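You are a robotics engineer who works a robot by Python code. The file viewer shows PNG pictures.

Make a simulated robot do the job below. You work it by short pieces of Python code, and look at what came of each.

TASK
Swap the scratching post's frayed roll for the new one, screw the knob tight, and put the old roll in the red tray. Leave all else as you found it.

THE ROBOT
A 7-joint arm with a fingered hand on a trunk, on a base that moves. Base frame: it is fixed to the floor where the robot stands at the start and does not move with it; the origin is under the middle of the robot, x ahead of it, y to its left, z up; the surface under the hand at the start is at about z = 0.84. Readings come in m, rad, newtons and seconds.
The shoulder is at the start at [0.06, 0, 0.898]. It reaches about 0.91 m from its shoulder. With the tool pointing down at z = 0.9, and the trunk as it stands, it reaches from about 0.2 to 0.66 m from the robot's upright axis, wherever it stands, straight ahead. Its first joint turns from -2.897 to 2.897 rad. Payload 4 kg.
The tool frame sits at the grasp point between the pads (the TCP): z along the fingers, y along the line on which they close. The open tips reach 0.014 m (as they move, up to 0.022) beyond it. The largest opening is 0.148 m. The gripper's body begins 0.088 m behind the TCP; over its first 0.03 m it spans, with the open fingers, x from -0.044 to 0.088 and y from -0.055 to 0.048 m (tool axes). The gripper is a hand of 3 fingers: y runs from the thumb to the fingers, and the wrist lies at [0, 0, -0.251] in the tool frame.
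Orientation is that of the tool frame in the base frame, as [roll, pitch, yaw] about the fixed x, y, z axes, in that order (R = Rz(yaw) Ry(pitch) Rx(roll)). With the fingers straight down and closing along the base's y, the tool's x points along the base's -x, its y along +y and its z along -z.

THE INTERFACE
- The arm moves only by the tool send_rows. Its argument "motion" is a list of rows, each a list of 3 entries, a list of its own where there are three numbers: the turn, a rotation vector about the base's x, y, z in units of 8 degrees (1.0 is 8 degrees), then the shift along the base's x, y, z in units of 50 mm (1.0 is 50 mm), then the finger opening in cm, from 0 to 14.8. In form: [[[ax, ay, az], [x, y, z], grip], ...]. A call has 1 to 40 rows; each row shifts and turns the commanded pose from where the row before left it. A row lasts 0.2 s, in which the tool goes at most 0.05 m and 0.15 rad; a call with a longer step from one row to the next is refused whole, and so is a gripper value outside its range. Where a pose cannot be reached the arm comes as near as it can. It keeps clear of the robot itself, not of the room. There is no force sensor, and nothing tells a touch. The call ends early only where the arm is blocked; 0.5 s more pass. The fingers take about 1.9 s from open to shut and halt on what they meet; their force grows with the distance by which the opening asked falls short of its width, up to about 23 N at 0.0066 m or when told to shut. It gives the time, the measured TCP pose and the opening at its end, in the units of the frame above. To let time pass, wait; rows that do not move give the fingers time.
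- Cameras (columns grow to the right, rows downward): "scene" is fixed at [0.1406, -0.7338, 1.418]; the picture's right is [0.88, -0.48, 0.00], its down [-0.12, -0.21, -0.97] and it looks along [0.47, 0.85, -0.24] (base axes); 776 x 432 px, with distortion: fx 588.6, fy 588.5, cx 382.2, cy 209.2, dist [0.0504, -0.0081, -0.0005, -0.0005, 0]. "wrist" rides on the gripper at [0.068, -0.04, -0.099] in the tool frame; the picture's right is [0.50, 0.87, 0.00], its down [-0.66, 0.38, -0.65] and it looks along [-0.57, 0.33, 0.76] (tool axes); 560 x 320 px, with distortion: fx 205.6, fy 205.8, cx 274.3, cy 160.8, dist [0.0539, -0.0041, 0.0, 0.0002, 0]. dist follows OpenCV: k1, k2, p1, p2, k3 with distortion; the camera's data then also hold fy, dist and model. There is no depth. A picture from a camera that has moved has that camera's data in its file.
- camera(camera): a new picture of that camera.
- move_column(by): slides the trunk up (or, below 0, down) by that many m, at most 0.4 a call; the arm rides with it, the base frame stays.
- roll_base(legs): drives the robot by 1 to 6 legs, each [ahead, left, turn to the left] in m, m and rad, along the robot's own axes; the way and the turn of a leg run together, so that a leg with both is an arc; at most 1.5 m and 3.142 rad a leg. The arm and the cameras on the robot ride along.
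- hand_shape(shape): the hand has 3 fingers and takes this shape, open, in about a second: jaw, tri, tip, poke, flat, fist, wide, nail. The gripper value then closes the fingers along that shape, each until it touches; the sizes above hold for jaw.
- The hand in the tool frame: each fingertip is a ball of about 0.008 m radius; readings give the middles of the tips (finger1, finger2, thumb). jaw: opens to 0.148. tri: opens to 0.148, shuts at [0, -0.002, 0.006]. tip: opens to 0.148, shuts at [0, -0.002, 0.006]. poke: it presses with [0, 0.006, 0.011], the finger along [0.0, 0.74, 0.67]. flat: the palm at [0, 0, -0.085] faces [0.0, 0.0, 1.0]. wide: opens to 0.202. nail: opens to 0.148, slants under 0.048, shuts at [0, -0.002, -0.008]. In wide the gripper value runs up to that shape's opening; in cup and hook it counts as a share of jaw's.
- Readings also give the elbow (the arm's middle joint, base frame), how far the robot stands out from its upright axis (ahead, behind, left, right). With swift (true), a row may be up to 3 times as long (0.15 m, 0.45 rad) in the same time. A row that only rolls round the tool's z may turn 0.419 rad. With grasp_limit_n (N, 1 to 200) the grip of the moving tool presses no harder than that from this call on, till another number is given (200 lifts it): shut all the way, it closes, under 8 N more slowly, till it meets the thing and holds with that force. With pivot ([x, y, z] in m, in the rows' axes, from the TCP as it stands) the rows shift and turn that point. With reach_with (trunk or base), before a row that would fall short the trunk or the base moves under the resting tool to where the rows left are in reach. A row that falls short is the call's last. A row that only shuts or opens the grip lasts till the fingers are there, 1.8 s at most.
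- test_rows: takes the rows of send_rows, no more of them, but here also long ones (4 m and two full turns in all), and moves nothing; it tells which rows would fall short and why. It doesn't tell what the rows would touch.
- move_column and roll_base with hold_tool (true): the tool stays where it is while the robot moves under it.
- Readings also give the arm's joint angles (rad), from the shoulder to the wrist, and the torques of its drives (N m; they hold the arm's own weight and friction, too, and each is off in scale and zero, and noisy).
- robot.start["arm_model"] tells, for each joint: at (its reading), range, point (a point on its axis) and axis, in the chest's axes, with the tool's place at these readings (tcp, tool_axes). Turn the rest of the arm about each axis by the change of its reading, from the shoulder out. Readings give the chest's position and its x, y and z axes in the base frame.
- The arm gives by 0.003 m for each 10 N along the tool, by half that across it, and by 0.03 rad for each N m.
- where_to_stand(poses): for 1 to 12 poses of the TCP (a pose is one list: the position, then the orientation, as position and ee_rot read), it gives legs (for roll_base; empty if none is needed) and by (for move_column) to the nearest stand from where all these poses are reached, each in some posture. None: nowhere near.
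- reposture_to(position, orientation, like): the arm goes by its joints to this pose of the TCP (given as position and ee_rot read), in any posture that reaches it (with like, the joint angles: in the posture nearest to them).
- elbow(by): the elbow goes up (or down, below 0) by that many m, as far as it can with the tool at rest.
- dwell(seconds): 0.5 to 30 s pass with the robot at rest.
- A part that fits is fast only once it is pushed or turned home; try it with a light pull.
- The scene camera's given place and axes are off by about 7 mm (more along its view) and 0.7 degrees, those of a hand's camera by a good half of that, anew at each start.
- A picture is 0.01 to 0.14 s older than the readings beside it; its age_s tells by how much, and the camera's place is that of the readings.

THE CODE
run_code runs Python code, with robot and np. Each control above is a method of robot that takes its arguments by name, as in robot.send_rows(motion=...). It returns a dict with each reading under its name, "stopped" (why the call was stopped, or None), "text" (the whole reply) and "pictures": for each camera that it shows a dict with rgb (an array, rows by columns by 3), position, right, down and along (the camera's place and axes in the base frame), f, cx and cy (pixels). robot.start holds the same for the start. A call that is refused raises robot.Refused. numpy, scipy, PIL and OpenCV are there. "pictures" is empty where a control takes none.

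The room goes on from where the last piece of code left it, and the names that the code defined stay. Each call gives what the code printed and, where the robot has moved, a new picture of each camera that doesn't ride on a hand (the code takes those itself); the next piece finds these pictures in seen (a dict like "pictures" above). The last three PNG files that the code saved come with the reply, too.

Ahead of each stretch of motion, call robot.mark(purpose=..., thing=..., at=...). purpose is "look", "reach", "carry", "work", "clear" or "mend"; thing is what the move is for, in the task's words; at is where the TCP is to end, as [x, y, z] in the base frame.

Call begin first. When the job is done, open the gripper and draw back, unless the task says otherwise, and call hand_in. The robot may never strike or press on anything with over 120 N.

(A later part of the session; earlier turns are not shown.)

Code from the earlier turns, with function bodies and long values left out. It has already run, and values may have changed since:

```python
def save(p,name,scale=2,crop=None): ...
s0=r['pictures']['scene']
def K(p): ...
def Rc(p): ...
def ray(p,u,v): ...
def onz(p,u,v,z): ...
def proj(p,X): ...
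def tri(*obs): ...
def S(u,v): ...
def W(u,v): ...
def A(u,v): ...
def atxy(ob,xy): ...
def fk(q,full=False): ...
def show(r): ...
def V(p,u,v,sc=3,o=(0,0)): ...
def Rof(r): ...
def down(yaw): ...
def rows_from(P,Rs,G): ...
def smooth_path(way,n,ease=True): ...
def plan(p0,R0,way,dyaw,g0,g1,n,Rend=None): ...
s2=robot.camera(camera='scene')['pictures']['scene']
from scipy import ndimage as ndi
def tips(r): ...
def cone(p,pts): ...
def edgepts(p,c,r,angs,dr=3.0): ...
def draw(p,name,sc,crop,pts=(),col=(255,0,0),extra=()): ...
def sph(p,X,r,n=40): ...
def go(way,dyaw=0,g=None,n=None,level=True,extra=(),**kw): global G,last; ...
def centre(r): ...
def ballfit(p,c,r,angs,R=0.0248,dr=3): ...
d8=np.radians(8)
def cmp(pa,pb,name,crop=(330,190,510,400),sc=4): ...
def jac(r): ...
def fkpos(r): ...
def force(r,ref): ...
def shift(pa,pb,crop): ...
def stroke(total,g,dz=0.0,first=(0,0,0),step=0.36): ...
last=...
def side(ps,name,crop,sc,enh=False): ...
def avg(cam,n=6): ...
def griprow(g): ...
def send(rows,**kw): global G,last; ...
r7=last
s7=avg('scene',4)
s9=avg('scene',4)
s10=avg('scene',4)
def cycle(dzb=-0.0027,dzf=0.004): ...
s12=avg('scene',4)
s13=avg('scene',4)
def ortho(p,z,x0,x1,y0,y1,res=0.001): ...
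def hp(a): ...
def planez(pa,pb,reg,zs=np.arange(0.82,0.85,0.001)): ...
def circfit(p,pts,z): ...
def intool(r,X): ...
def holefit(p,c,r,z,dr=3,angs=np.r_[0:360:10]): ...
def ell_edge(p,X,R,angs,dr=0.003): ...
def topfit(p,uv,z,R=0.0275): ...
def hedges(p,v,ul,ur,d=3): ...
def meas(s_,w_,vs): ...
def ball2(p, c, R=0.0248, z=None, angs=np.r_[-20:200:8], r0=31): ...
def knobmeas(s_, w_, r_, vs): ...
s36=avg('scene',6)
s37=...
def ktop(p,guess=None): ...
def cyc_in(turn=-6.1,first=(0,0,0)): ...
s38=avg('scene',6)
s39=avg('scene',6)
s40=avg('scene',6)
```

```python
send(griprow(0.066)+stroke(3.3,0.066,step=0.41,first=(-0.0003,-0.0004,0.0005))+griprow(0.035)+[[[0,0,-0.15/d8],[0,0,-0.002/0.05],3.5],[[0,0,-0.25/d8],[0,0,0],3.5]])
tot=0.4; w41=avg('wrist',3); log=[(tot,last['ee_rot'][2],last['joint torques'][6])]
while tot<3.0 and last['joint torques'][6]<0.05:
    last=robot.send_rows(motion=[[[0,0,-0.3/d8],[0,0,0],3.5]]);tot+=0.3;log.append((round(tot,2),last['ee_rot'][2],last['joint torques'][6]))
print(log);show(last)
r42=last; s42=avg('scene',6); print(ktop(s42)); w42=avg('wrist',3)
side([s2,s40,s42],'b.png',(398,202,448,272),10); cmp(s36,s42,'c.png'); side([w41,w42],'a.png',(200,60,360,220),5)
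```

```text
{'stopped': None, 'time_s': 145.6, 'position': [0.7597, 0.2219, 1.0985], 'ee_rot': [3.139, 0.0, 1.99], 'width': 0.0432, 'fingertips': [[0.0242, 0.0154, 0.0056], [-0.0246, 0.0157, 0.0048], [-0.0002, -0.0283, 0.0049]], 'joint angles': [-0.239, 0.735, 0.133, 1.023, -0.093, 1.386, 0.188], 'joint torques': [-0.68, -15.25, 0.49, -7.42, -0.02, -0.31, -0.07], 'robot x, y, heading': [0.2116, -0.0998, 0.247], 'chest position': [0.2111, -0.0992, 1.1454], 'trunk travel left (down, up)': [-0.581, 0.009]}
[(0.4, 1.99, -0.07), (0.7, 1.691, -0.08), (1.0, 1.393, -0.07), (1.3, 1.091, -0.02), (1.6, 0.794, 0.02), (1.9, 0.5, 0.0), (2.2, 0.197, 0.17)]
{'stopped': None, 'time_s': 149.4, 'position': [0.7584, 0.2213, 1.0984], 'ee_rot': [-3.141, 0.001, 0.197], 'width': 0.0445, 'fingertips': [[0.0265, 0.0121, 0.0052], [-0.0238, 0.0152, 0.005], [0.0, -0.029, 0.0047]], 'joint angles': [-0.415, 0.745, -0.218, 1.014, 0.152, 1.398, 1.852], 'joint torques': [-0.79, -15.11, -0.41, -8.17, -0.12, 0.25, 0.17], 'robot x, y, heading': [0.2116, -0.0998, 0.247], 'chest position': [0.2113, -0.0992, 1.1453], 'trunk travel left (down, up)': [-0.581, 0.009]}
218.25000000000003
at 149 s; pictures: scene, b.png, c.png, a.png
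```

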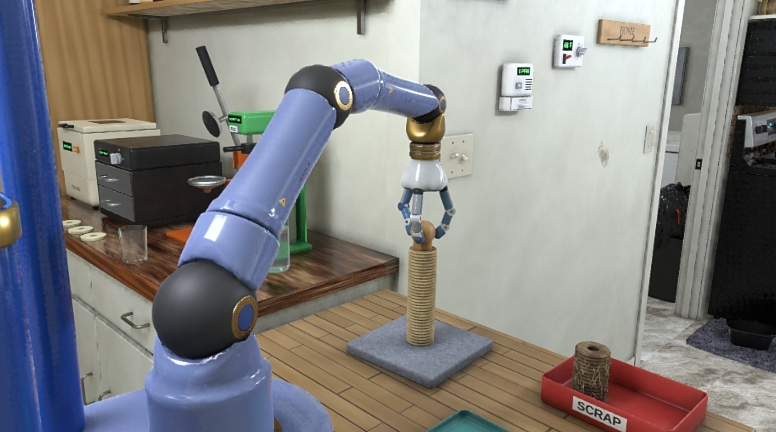

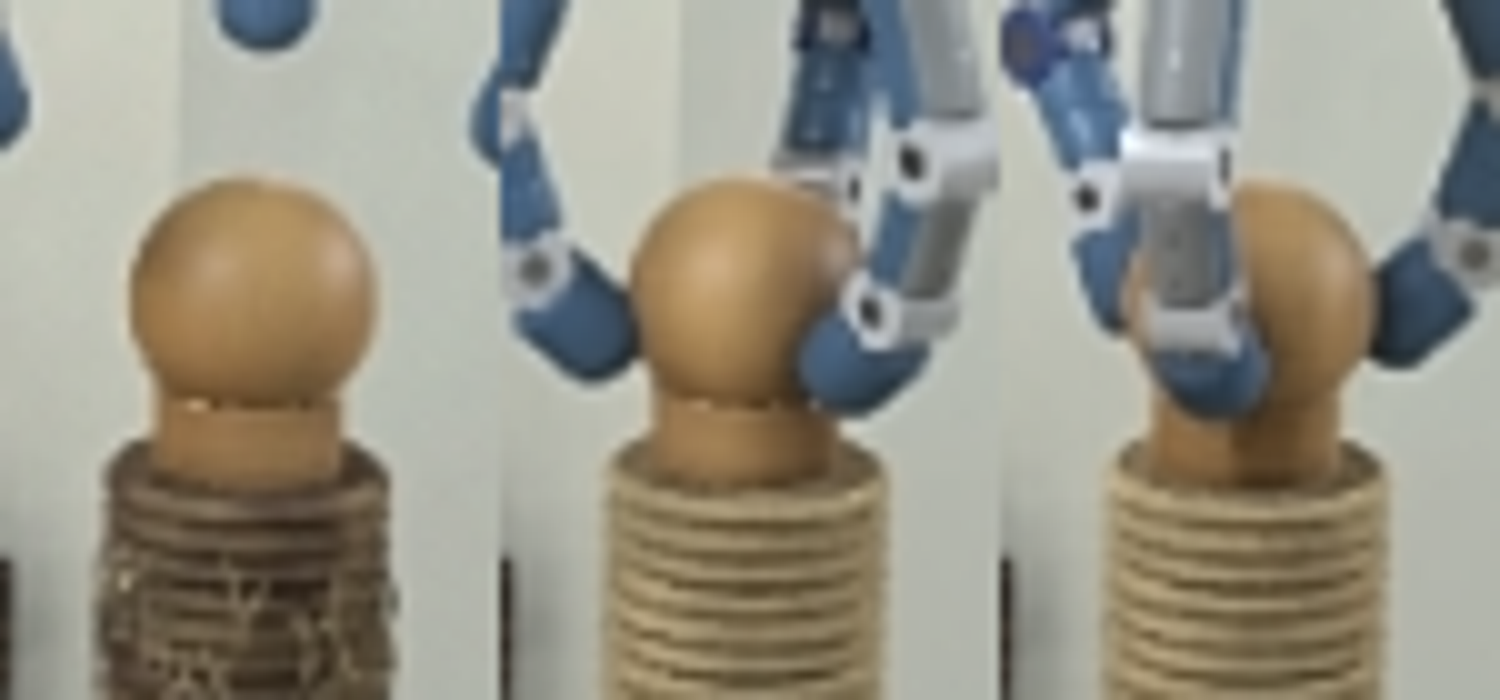

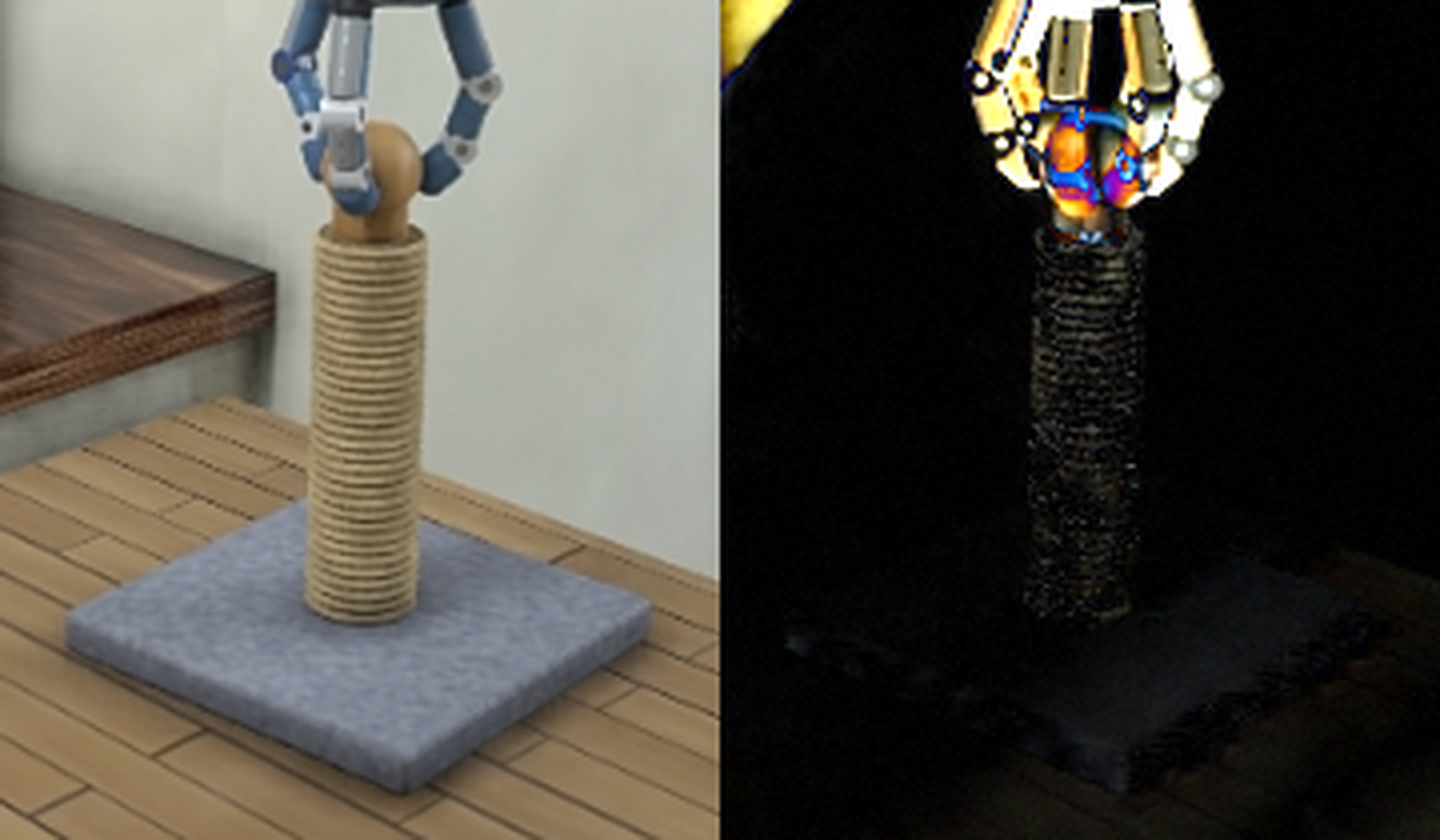

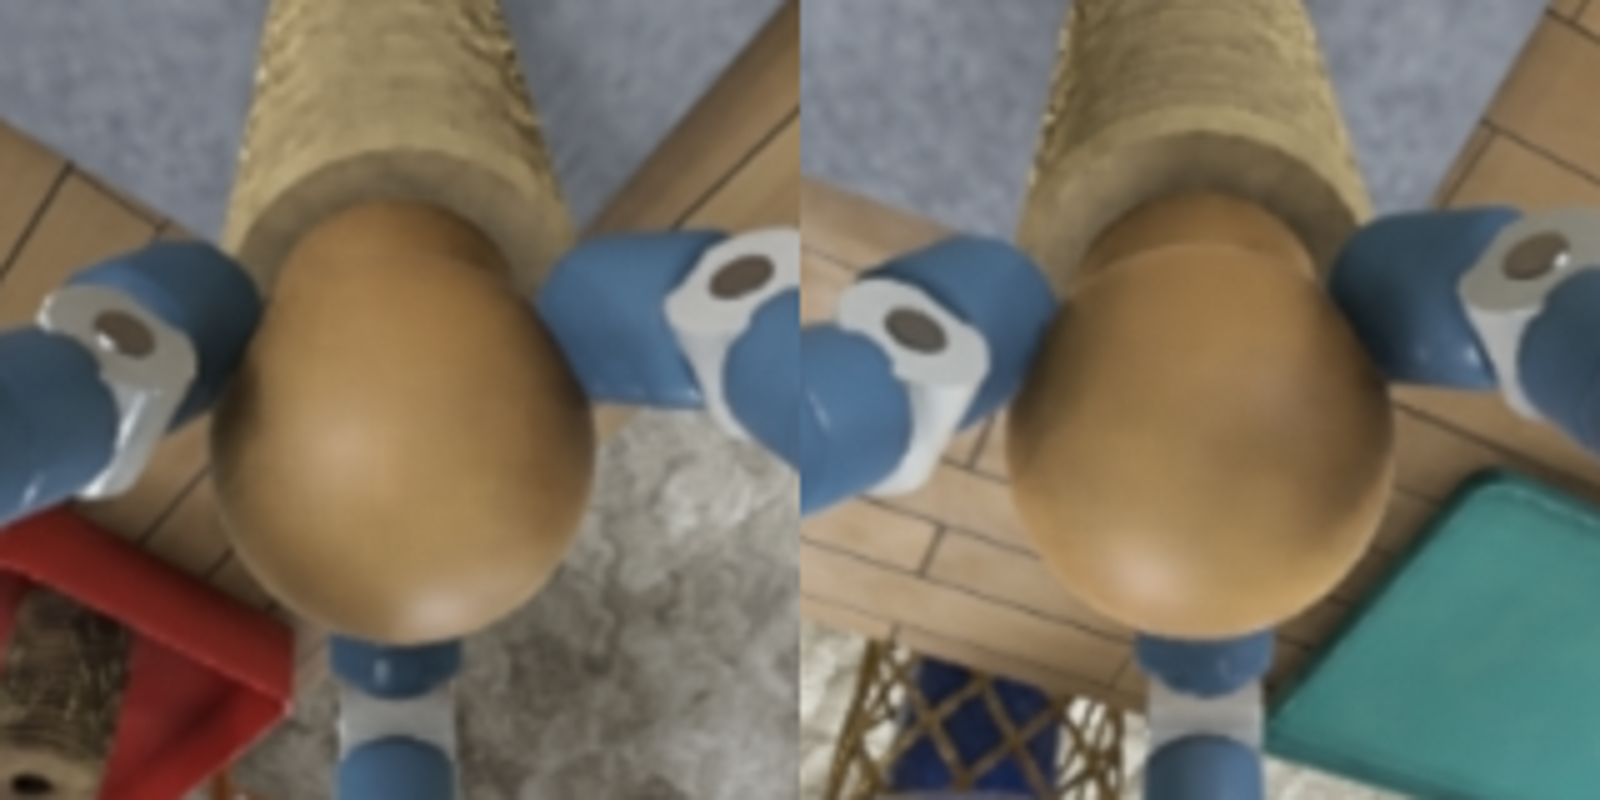

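```python
def platemove(p): 
    return np.r_[shift(dict(rgb=s36['rgb'].astype(np.float32)),dict(rgb=np.asarray(p['rgb']).astype(np.float32)),(343,335,375,362)),shift(dict(rgb=s36['rgb'].astype(np.float32)),dict(rgb=np.asarray(p['rgb']).astype(np.float32)),(415,370,445,392))]
for k in range(3):
    last=robot.send_rows(motion=[[[0,0,-0.15/d8],[0,0,0],3.5]]);tot+=0.15
    sp=avg('scene',2);pm=platemove(sp)
    print(round(tot,2),last['ee_rot'][2],last['joint torques'],last['fingertips'],pm)
    if last['joint torques'][6]>0.6 or np.abs(pm).max()>1.5: break
r43=last; s43=avg('scene',6); w43=avg('wrist',4)
cmp(s36,s43,'c.png'); side([w42,w43],'a.png',(200,60,360,220),5); side([w41,w42,w43],'b.png',(225,80,330,200),5,True)
```

```text
2.35 0.051 [-1.32, -15.59, 0.05, -8.7, 0.42, 0.26, 0.18] [[0.0263, 0.0111, 0.0052], [-0.0238, 0.0152, 0.005], [0.0, -0.029, 0.0047]] [-0.046  -0.056   0.1771  0.1439]
2.5 -0.092 [-1.68, -16.21, 0.0, -7.61, 0.7, 0.23, 0.32] [[0.025, 0.0095, 0.0042], [-0.0227, 0.0164, 0.005], [0.0, -0.029, 0.0047]] [-0.0187 -0.0545  0.1741  0.1412]
2.65 -0.235 [-2.49, -15.81, 0.26, -8.55, 0.94, 0.21, 0.41] [[0.025, 0.0114, 0.0044], [-0.0227, 0.0164, 0.005], [0.0003, -0.0277, 0.0054]] [-0.0463 -0.0545  0.1293  0.1302]
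at 152 s; pictures: scene, c.png, a.png, b.png
```

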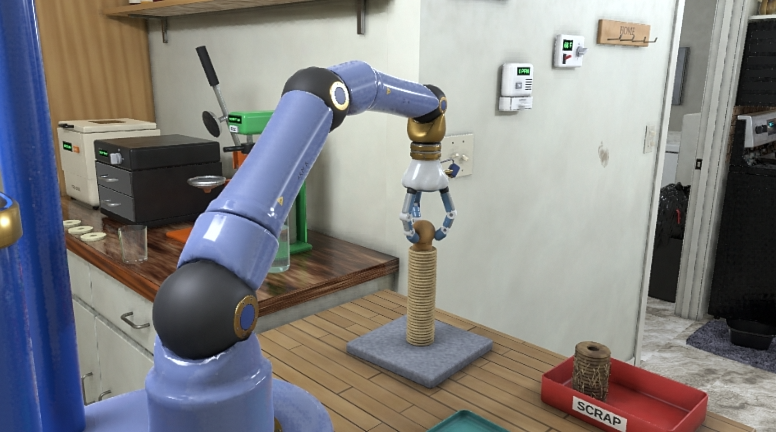

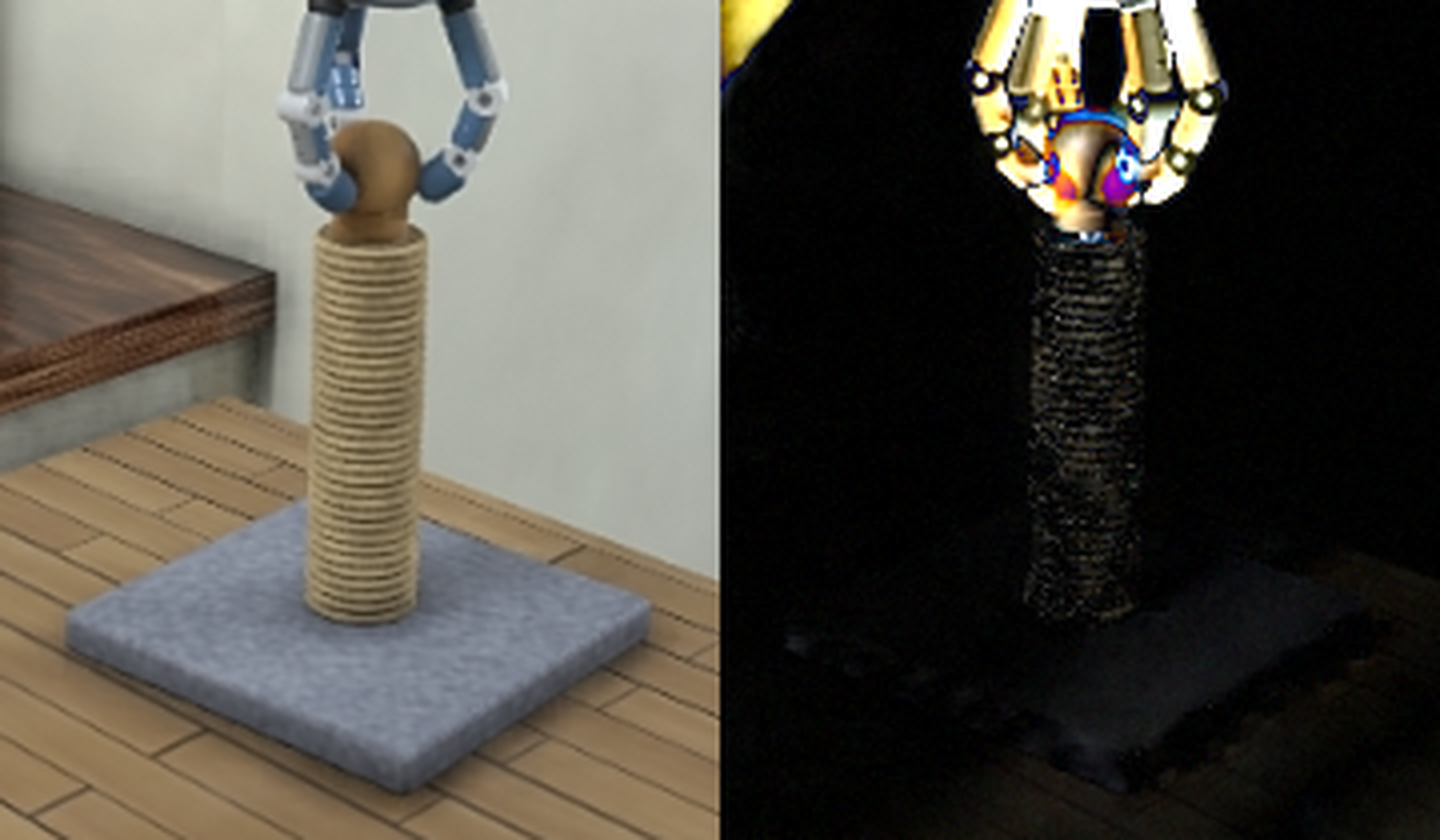

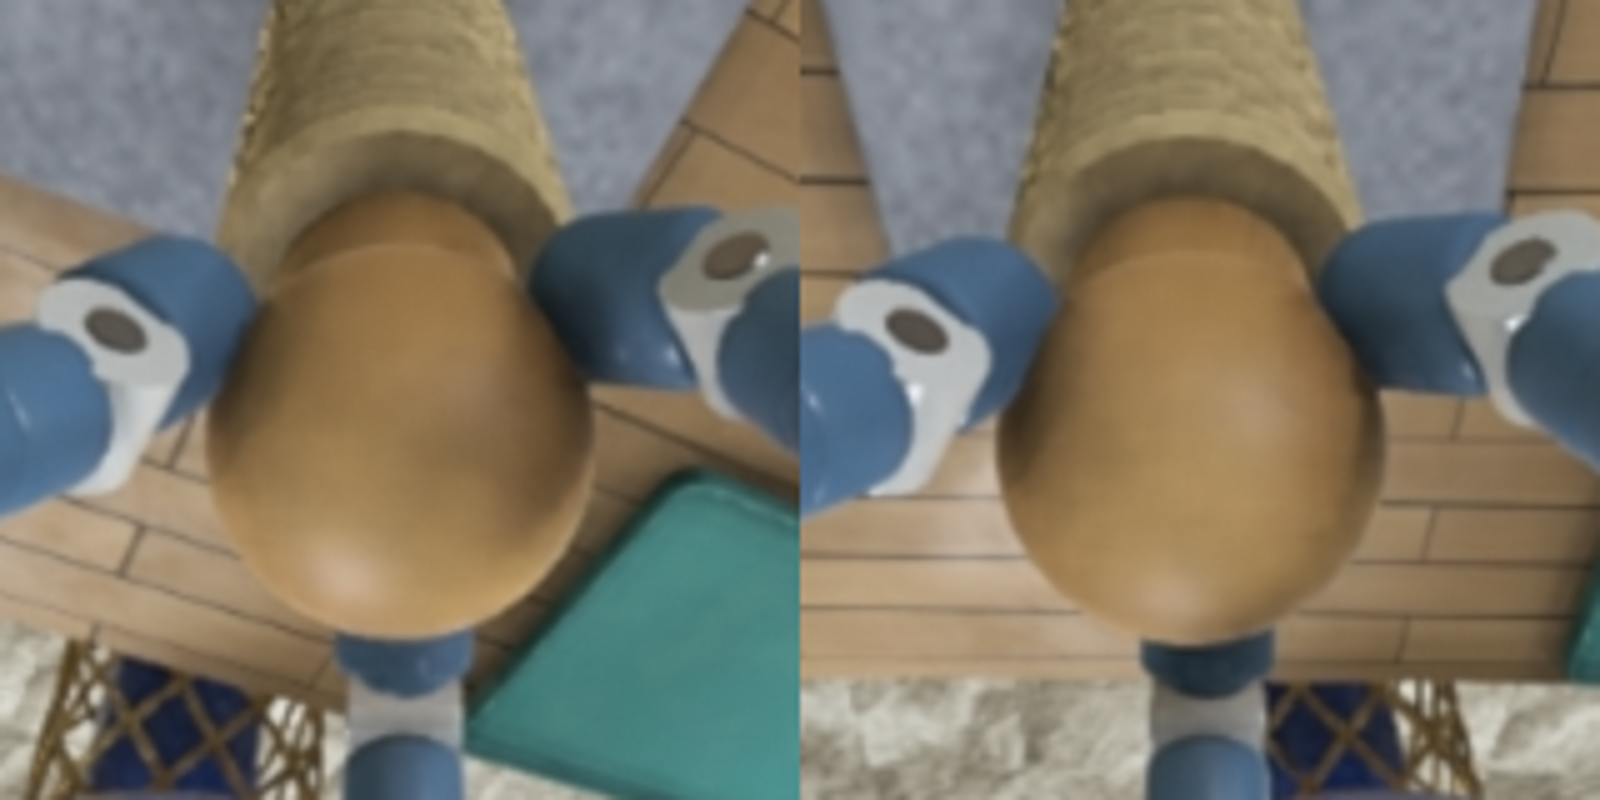

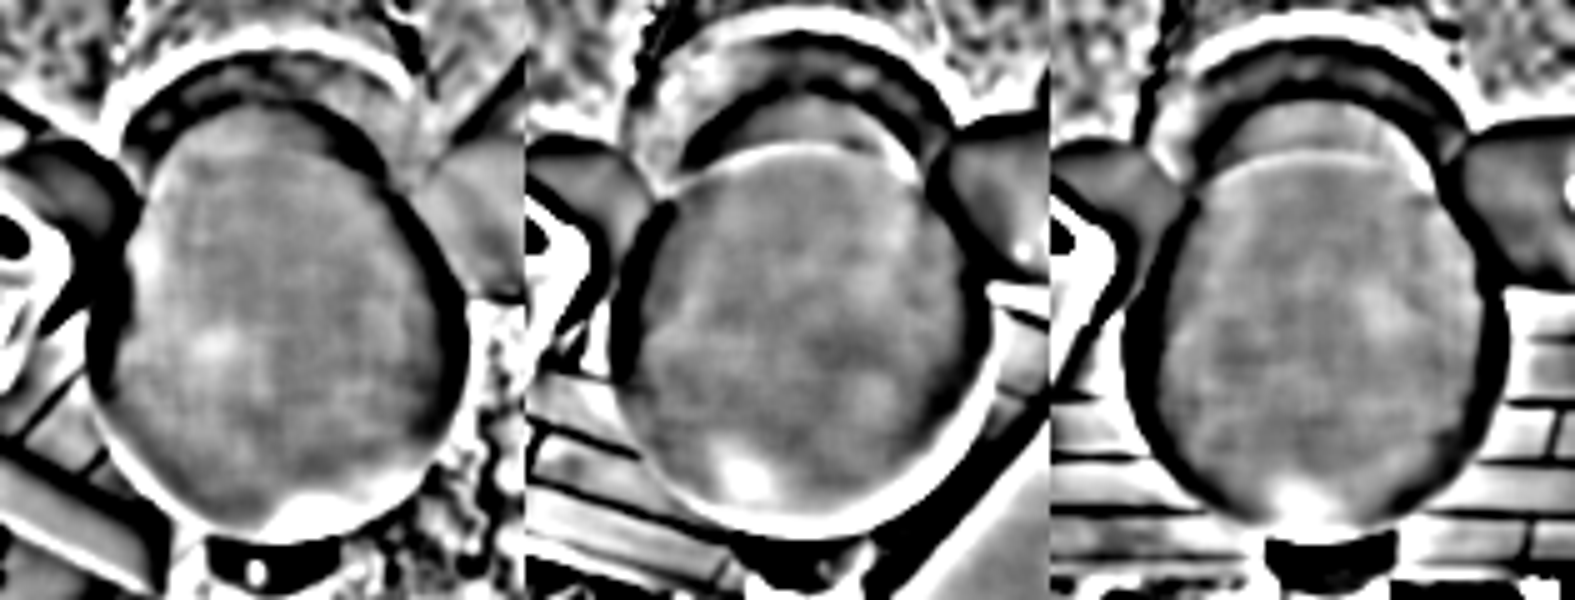

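```python
prev=last['joint torques'][6]
for k in range(3):
    last=robot.send_rows(motion=[[[0,0,-0.15/d8],[0,0,0],3.5]]);tot+=0.15
    sp=avg('scene',2);pm=platemove(sp);tq=last['joint torques'][6]
    print(round(tot,2),last['ee_rot'][2],last['joint angles'][6],last['joint torques'],last['fingertips'],pm)
    if tq>0.75 or np.abs(pm).max()>1.5 or tq<prev-0.02: break
    prev=tq
r44=last; s44=avg('scene',6); w44=avg('wrist',6)
cmp(s36,s44,'c.png'); side([w43,w44],'a.png',(230,85,330,135),8); side([w42,w43,w44],'b.png',(225,80,330,200),5,True)
```

```text
2.8 -0.38 2.388 [-2.4, -16.66, -0.07, -8.06, 0.98, -0.12, 0.53] [[0.0243, 0.0121, 0.004], [-0.0227, 0.0164, 0.005], [0.0002, -0.0298, 0.0048]] [-0.0309 -0.0429  0.1361  0.1436]
2.95 -0.529 2.525 [-2.29, -16.34, -0.17, -8.53, 1.07, 0.0, 0.6] [[0.0243, 0.0121, 0.004], [-0.0217, 0.0171, 0.0056], [0.0002, -0.0298, 0.0048]] [-0.0546 -0.0331  0.1499  0.1516]
3.1 -0.678 2.663 [-2.81, -16.05, -0.3, -9.44, 1.35, -0.22, 0.69] [[0.024, 0.0108, 0.0035], [-0.0212, 0.0185, 0.0053], [0.0002, -0.0298, 0.0048]] [-0.0581 -0.0489  0.1253  0.1739]
at 153 s; pictures: scene, c.png, a.png, b.png
```

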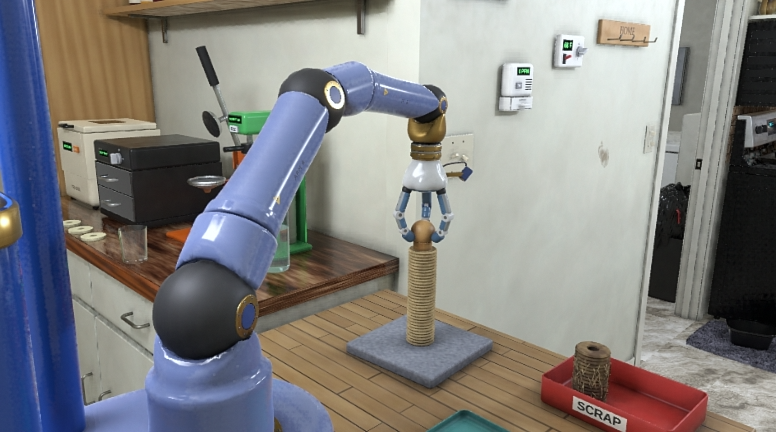

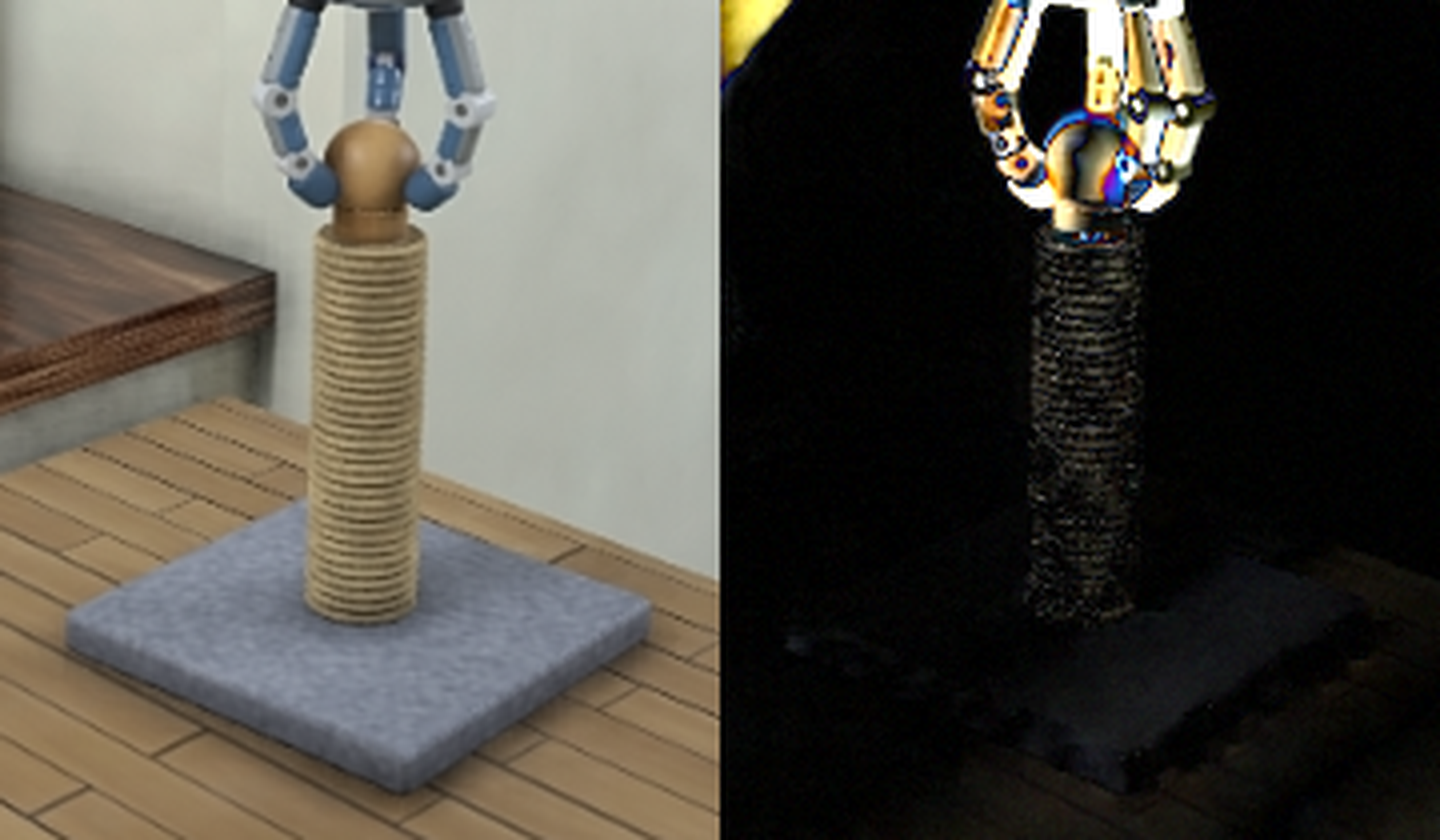

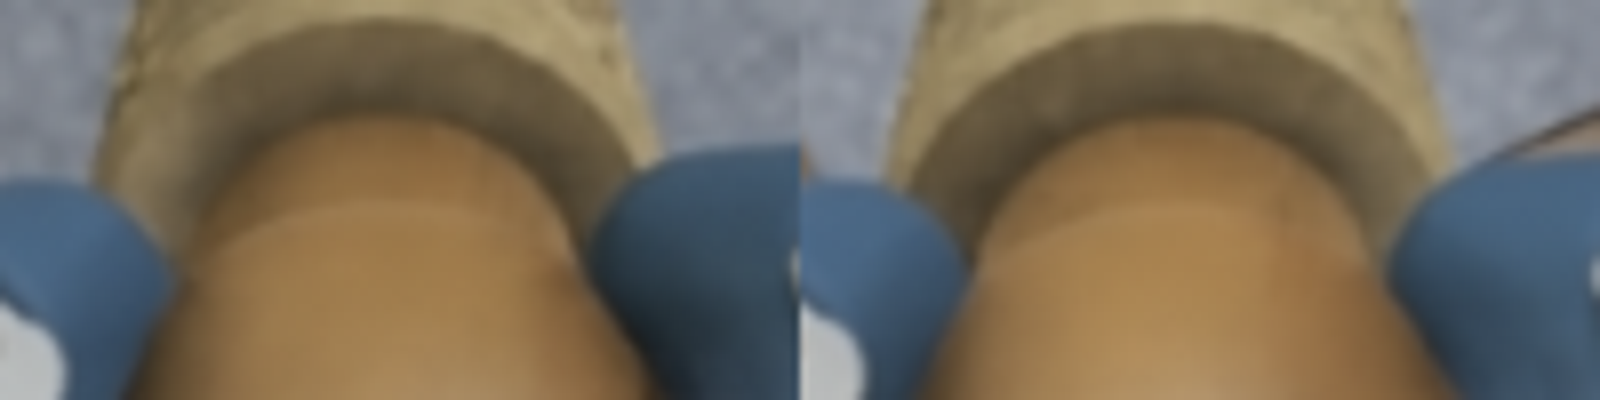

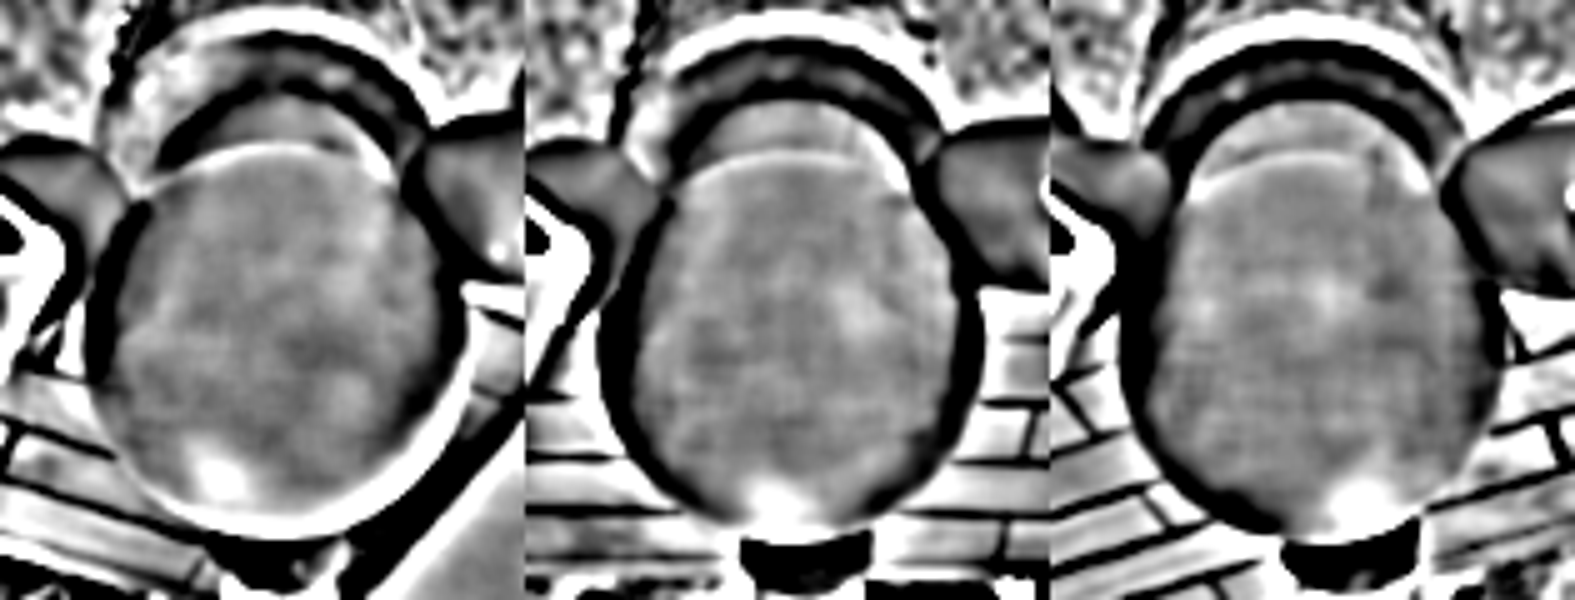

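```python
robot.mark(purpose='clear',thing='knob',at=[0.62,0.10,1.19])
p=np.array(last['position'])
rows=griprow(0.08)+plan(p,Rof(last),[[p[0],p[1],1.16],[0.74,0.205,1.185],[0.62,0.10,1.19]],0.0,0.08,0.12,10)
t=robot.test_rows(motion=rows);print(t['text'])
if t['text'].startswith('every'): send(rows)
s45=avg('scene',8); w45=avg('wrist',3)
print(ktop(s0),ktop(s2),ktop(s45))
side([s0,s45],'a.png',(340,205,500,395),5); cmp(s0,s45,'b.png',(330,200,730,432),2); save(w45,'w.png',3)
```

```text
every row is in reach
fingertips at the last pose, as now bent (base frame): [[0.629, 0.078, 1.186], [0.591, 0.102, 1.185], [0.637, 0.124, 1.185]]
{'stopped': None, 'time_s': 156.9, 'position': [0.6188, 0.101, 1.1897], 'ee_rot': [3.14, 0.005, -0.71], 'width': 0.1195, 'fingertips': [[0.058, 0.0339, 0.0059], [-0.0588, 0.0338, 0.0057], [-0.0002, -0.0683, 0.0061]], 'joint angles': [-0.644, 0.122, -0.456, 1.681, 0.059, 1.354, 2.709], 'joint torques': [-0.48, -8.08, 0.2, -9.38, 0.13, -0.2, -0.12], 'robot x, y, heading': [0.2116, -0.0998, 0.247], 'chest position': [0.2114, -0.0992, 1.1453], 'trunk travel left (down, up)': [-0.581, 0.009]}
220.48333333333335 220.73333333333332 220.54999999999998
at 157 s; pictures: scene, a.png, b.png, w.png
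```

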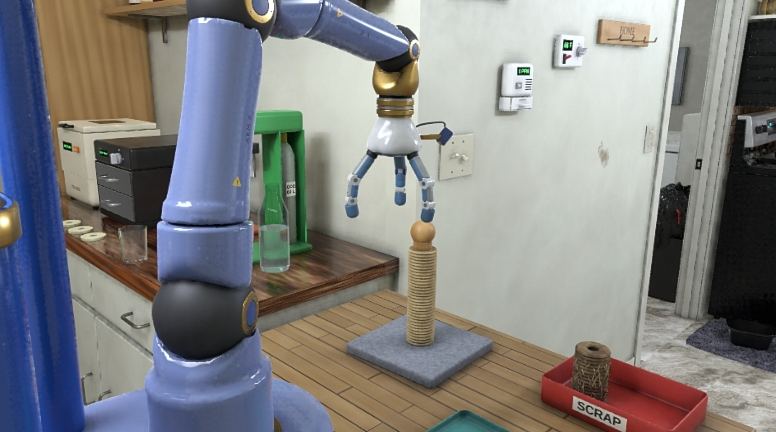

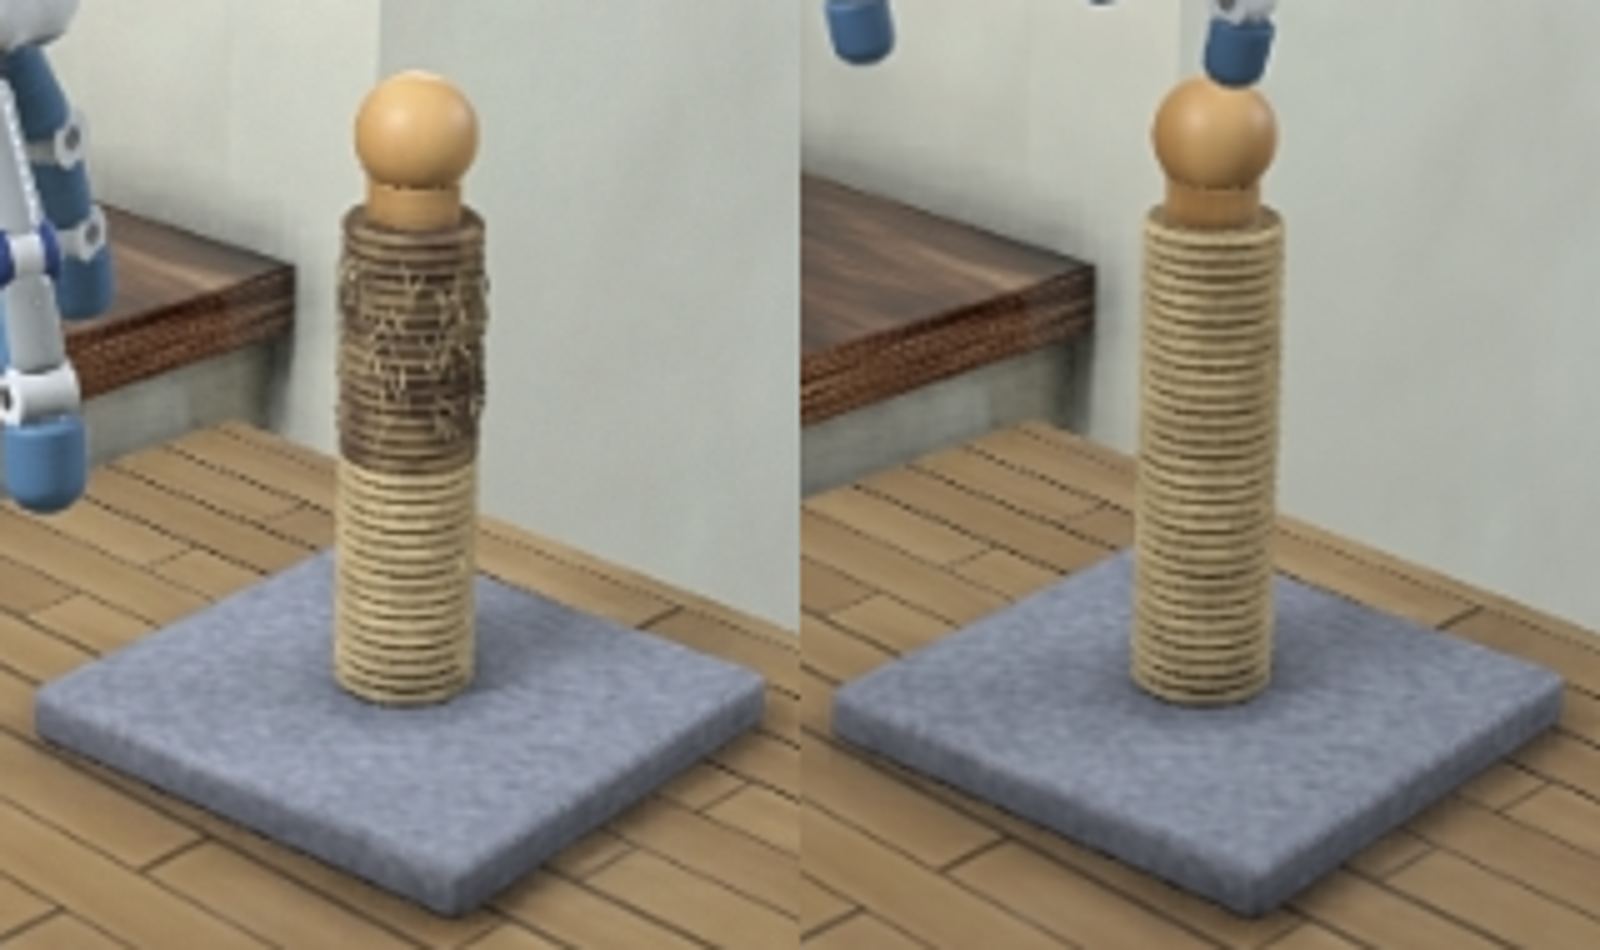

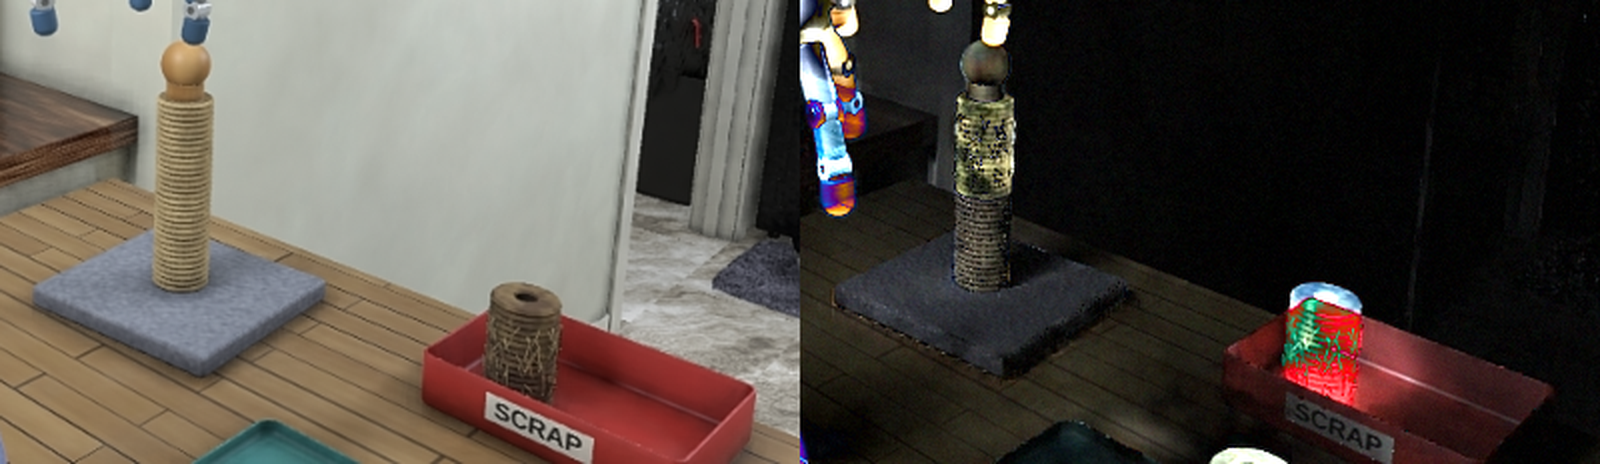

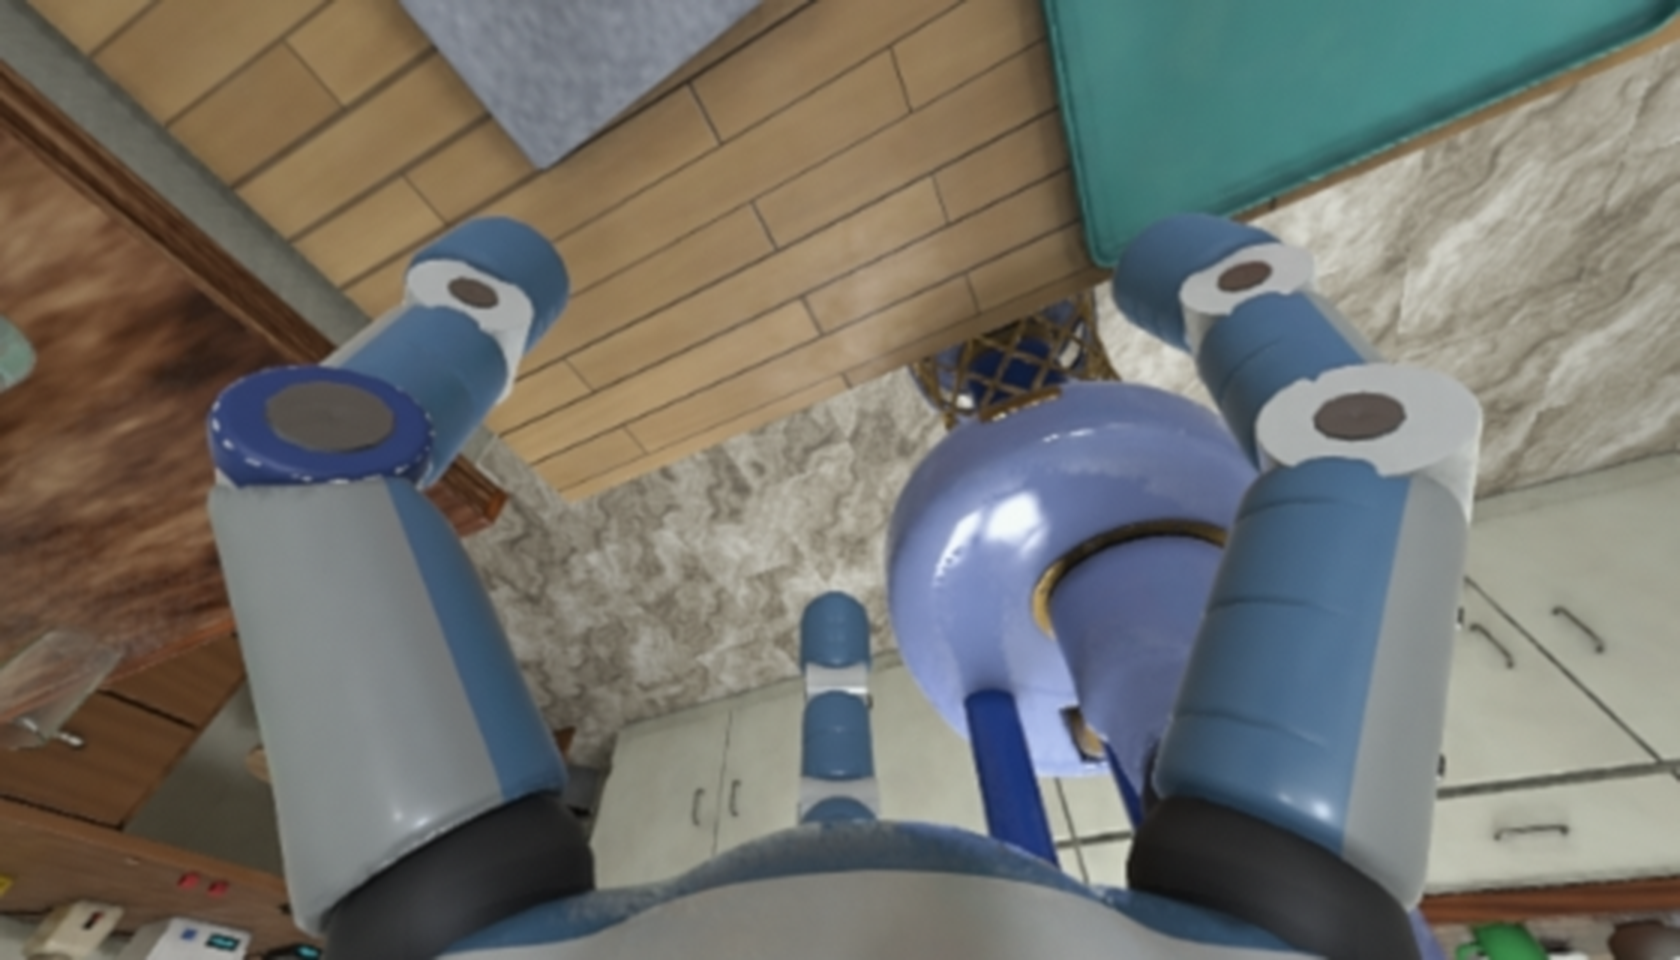

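Request:
hand_in()

```text
Handed in.
```

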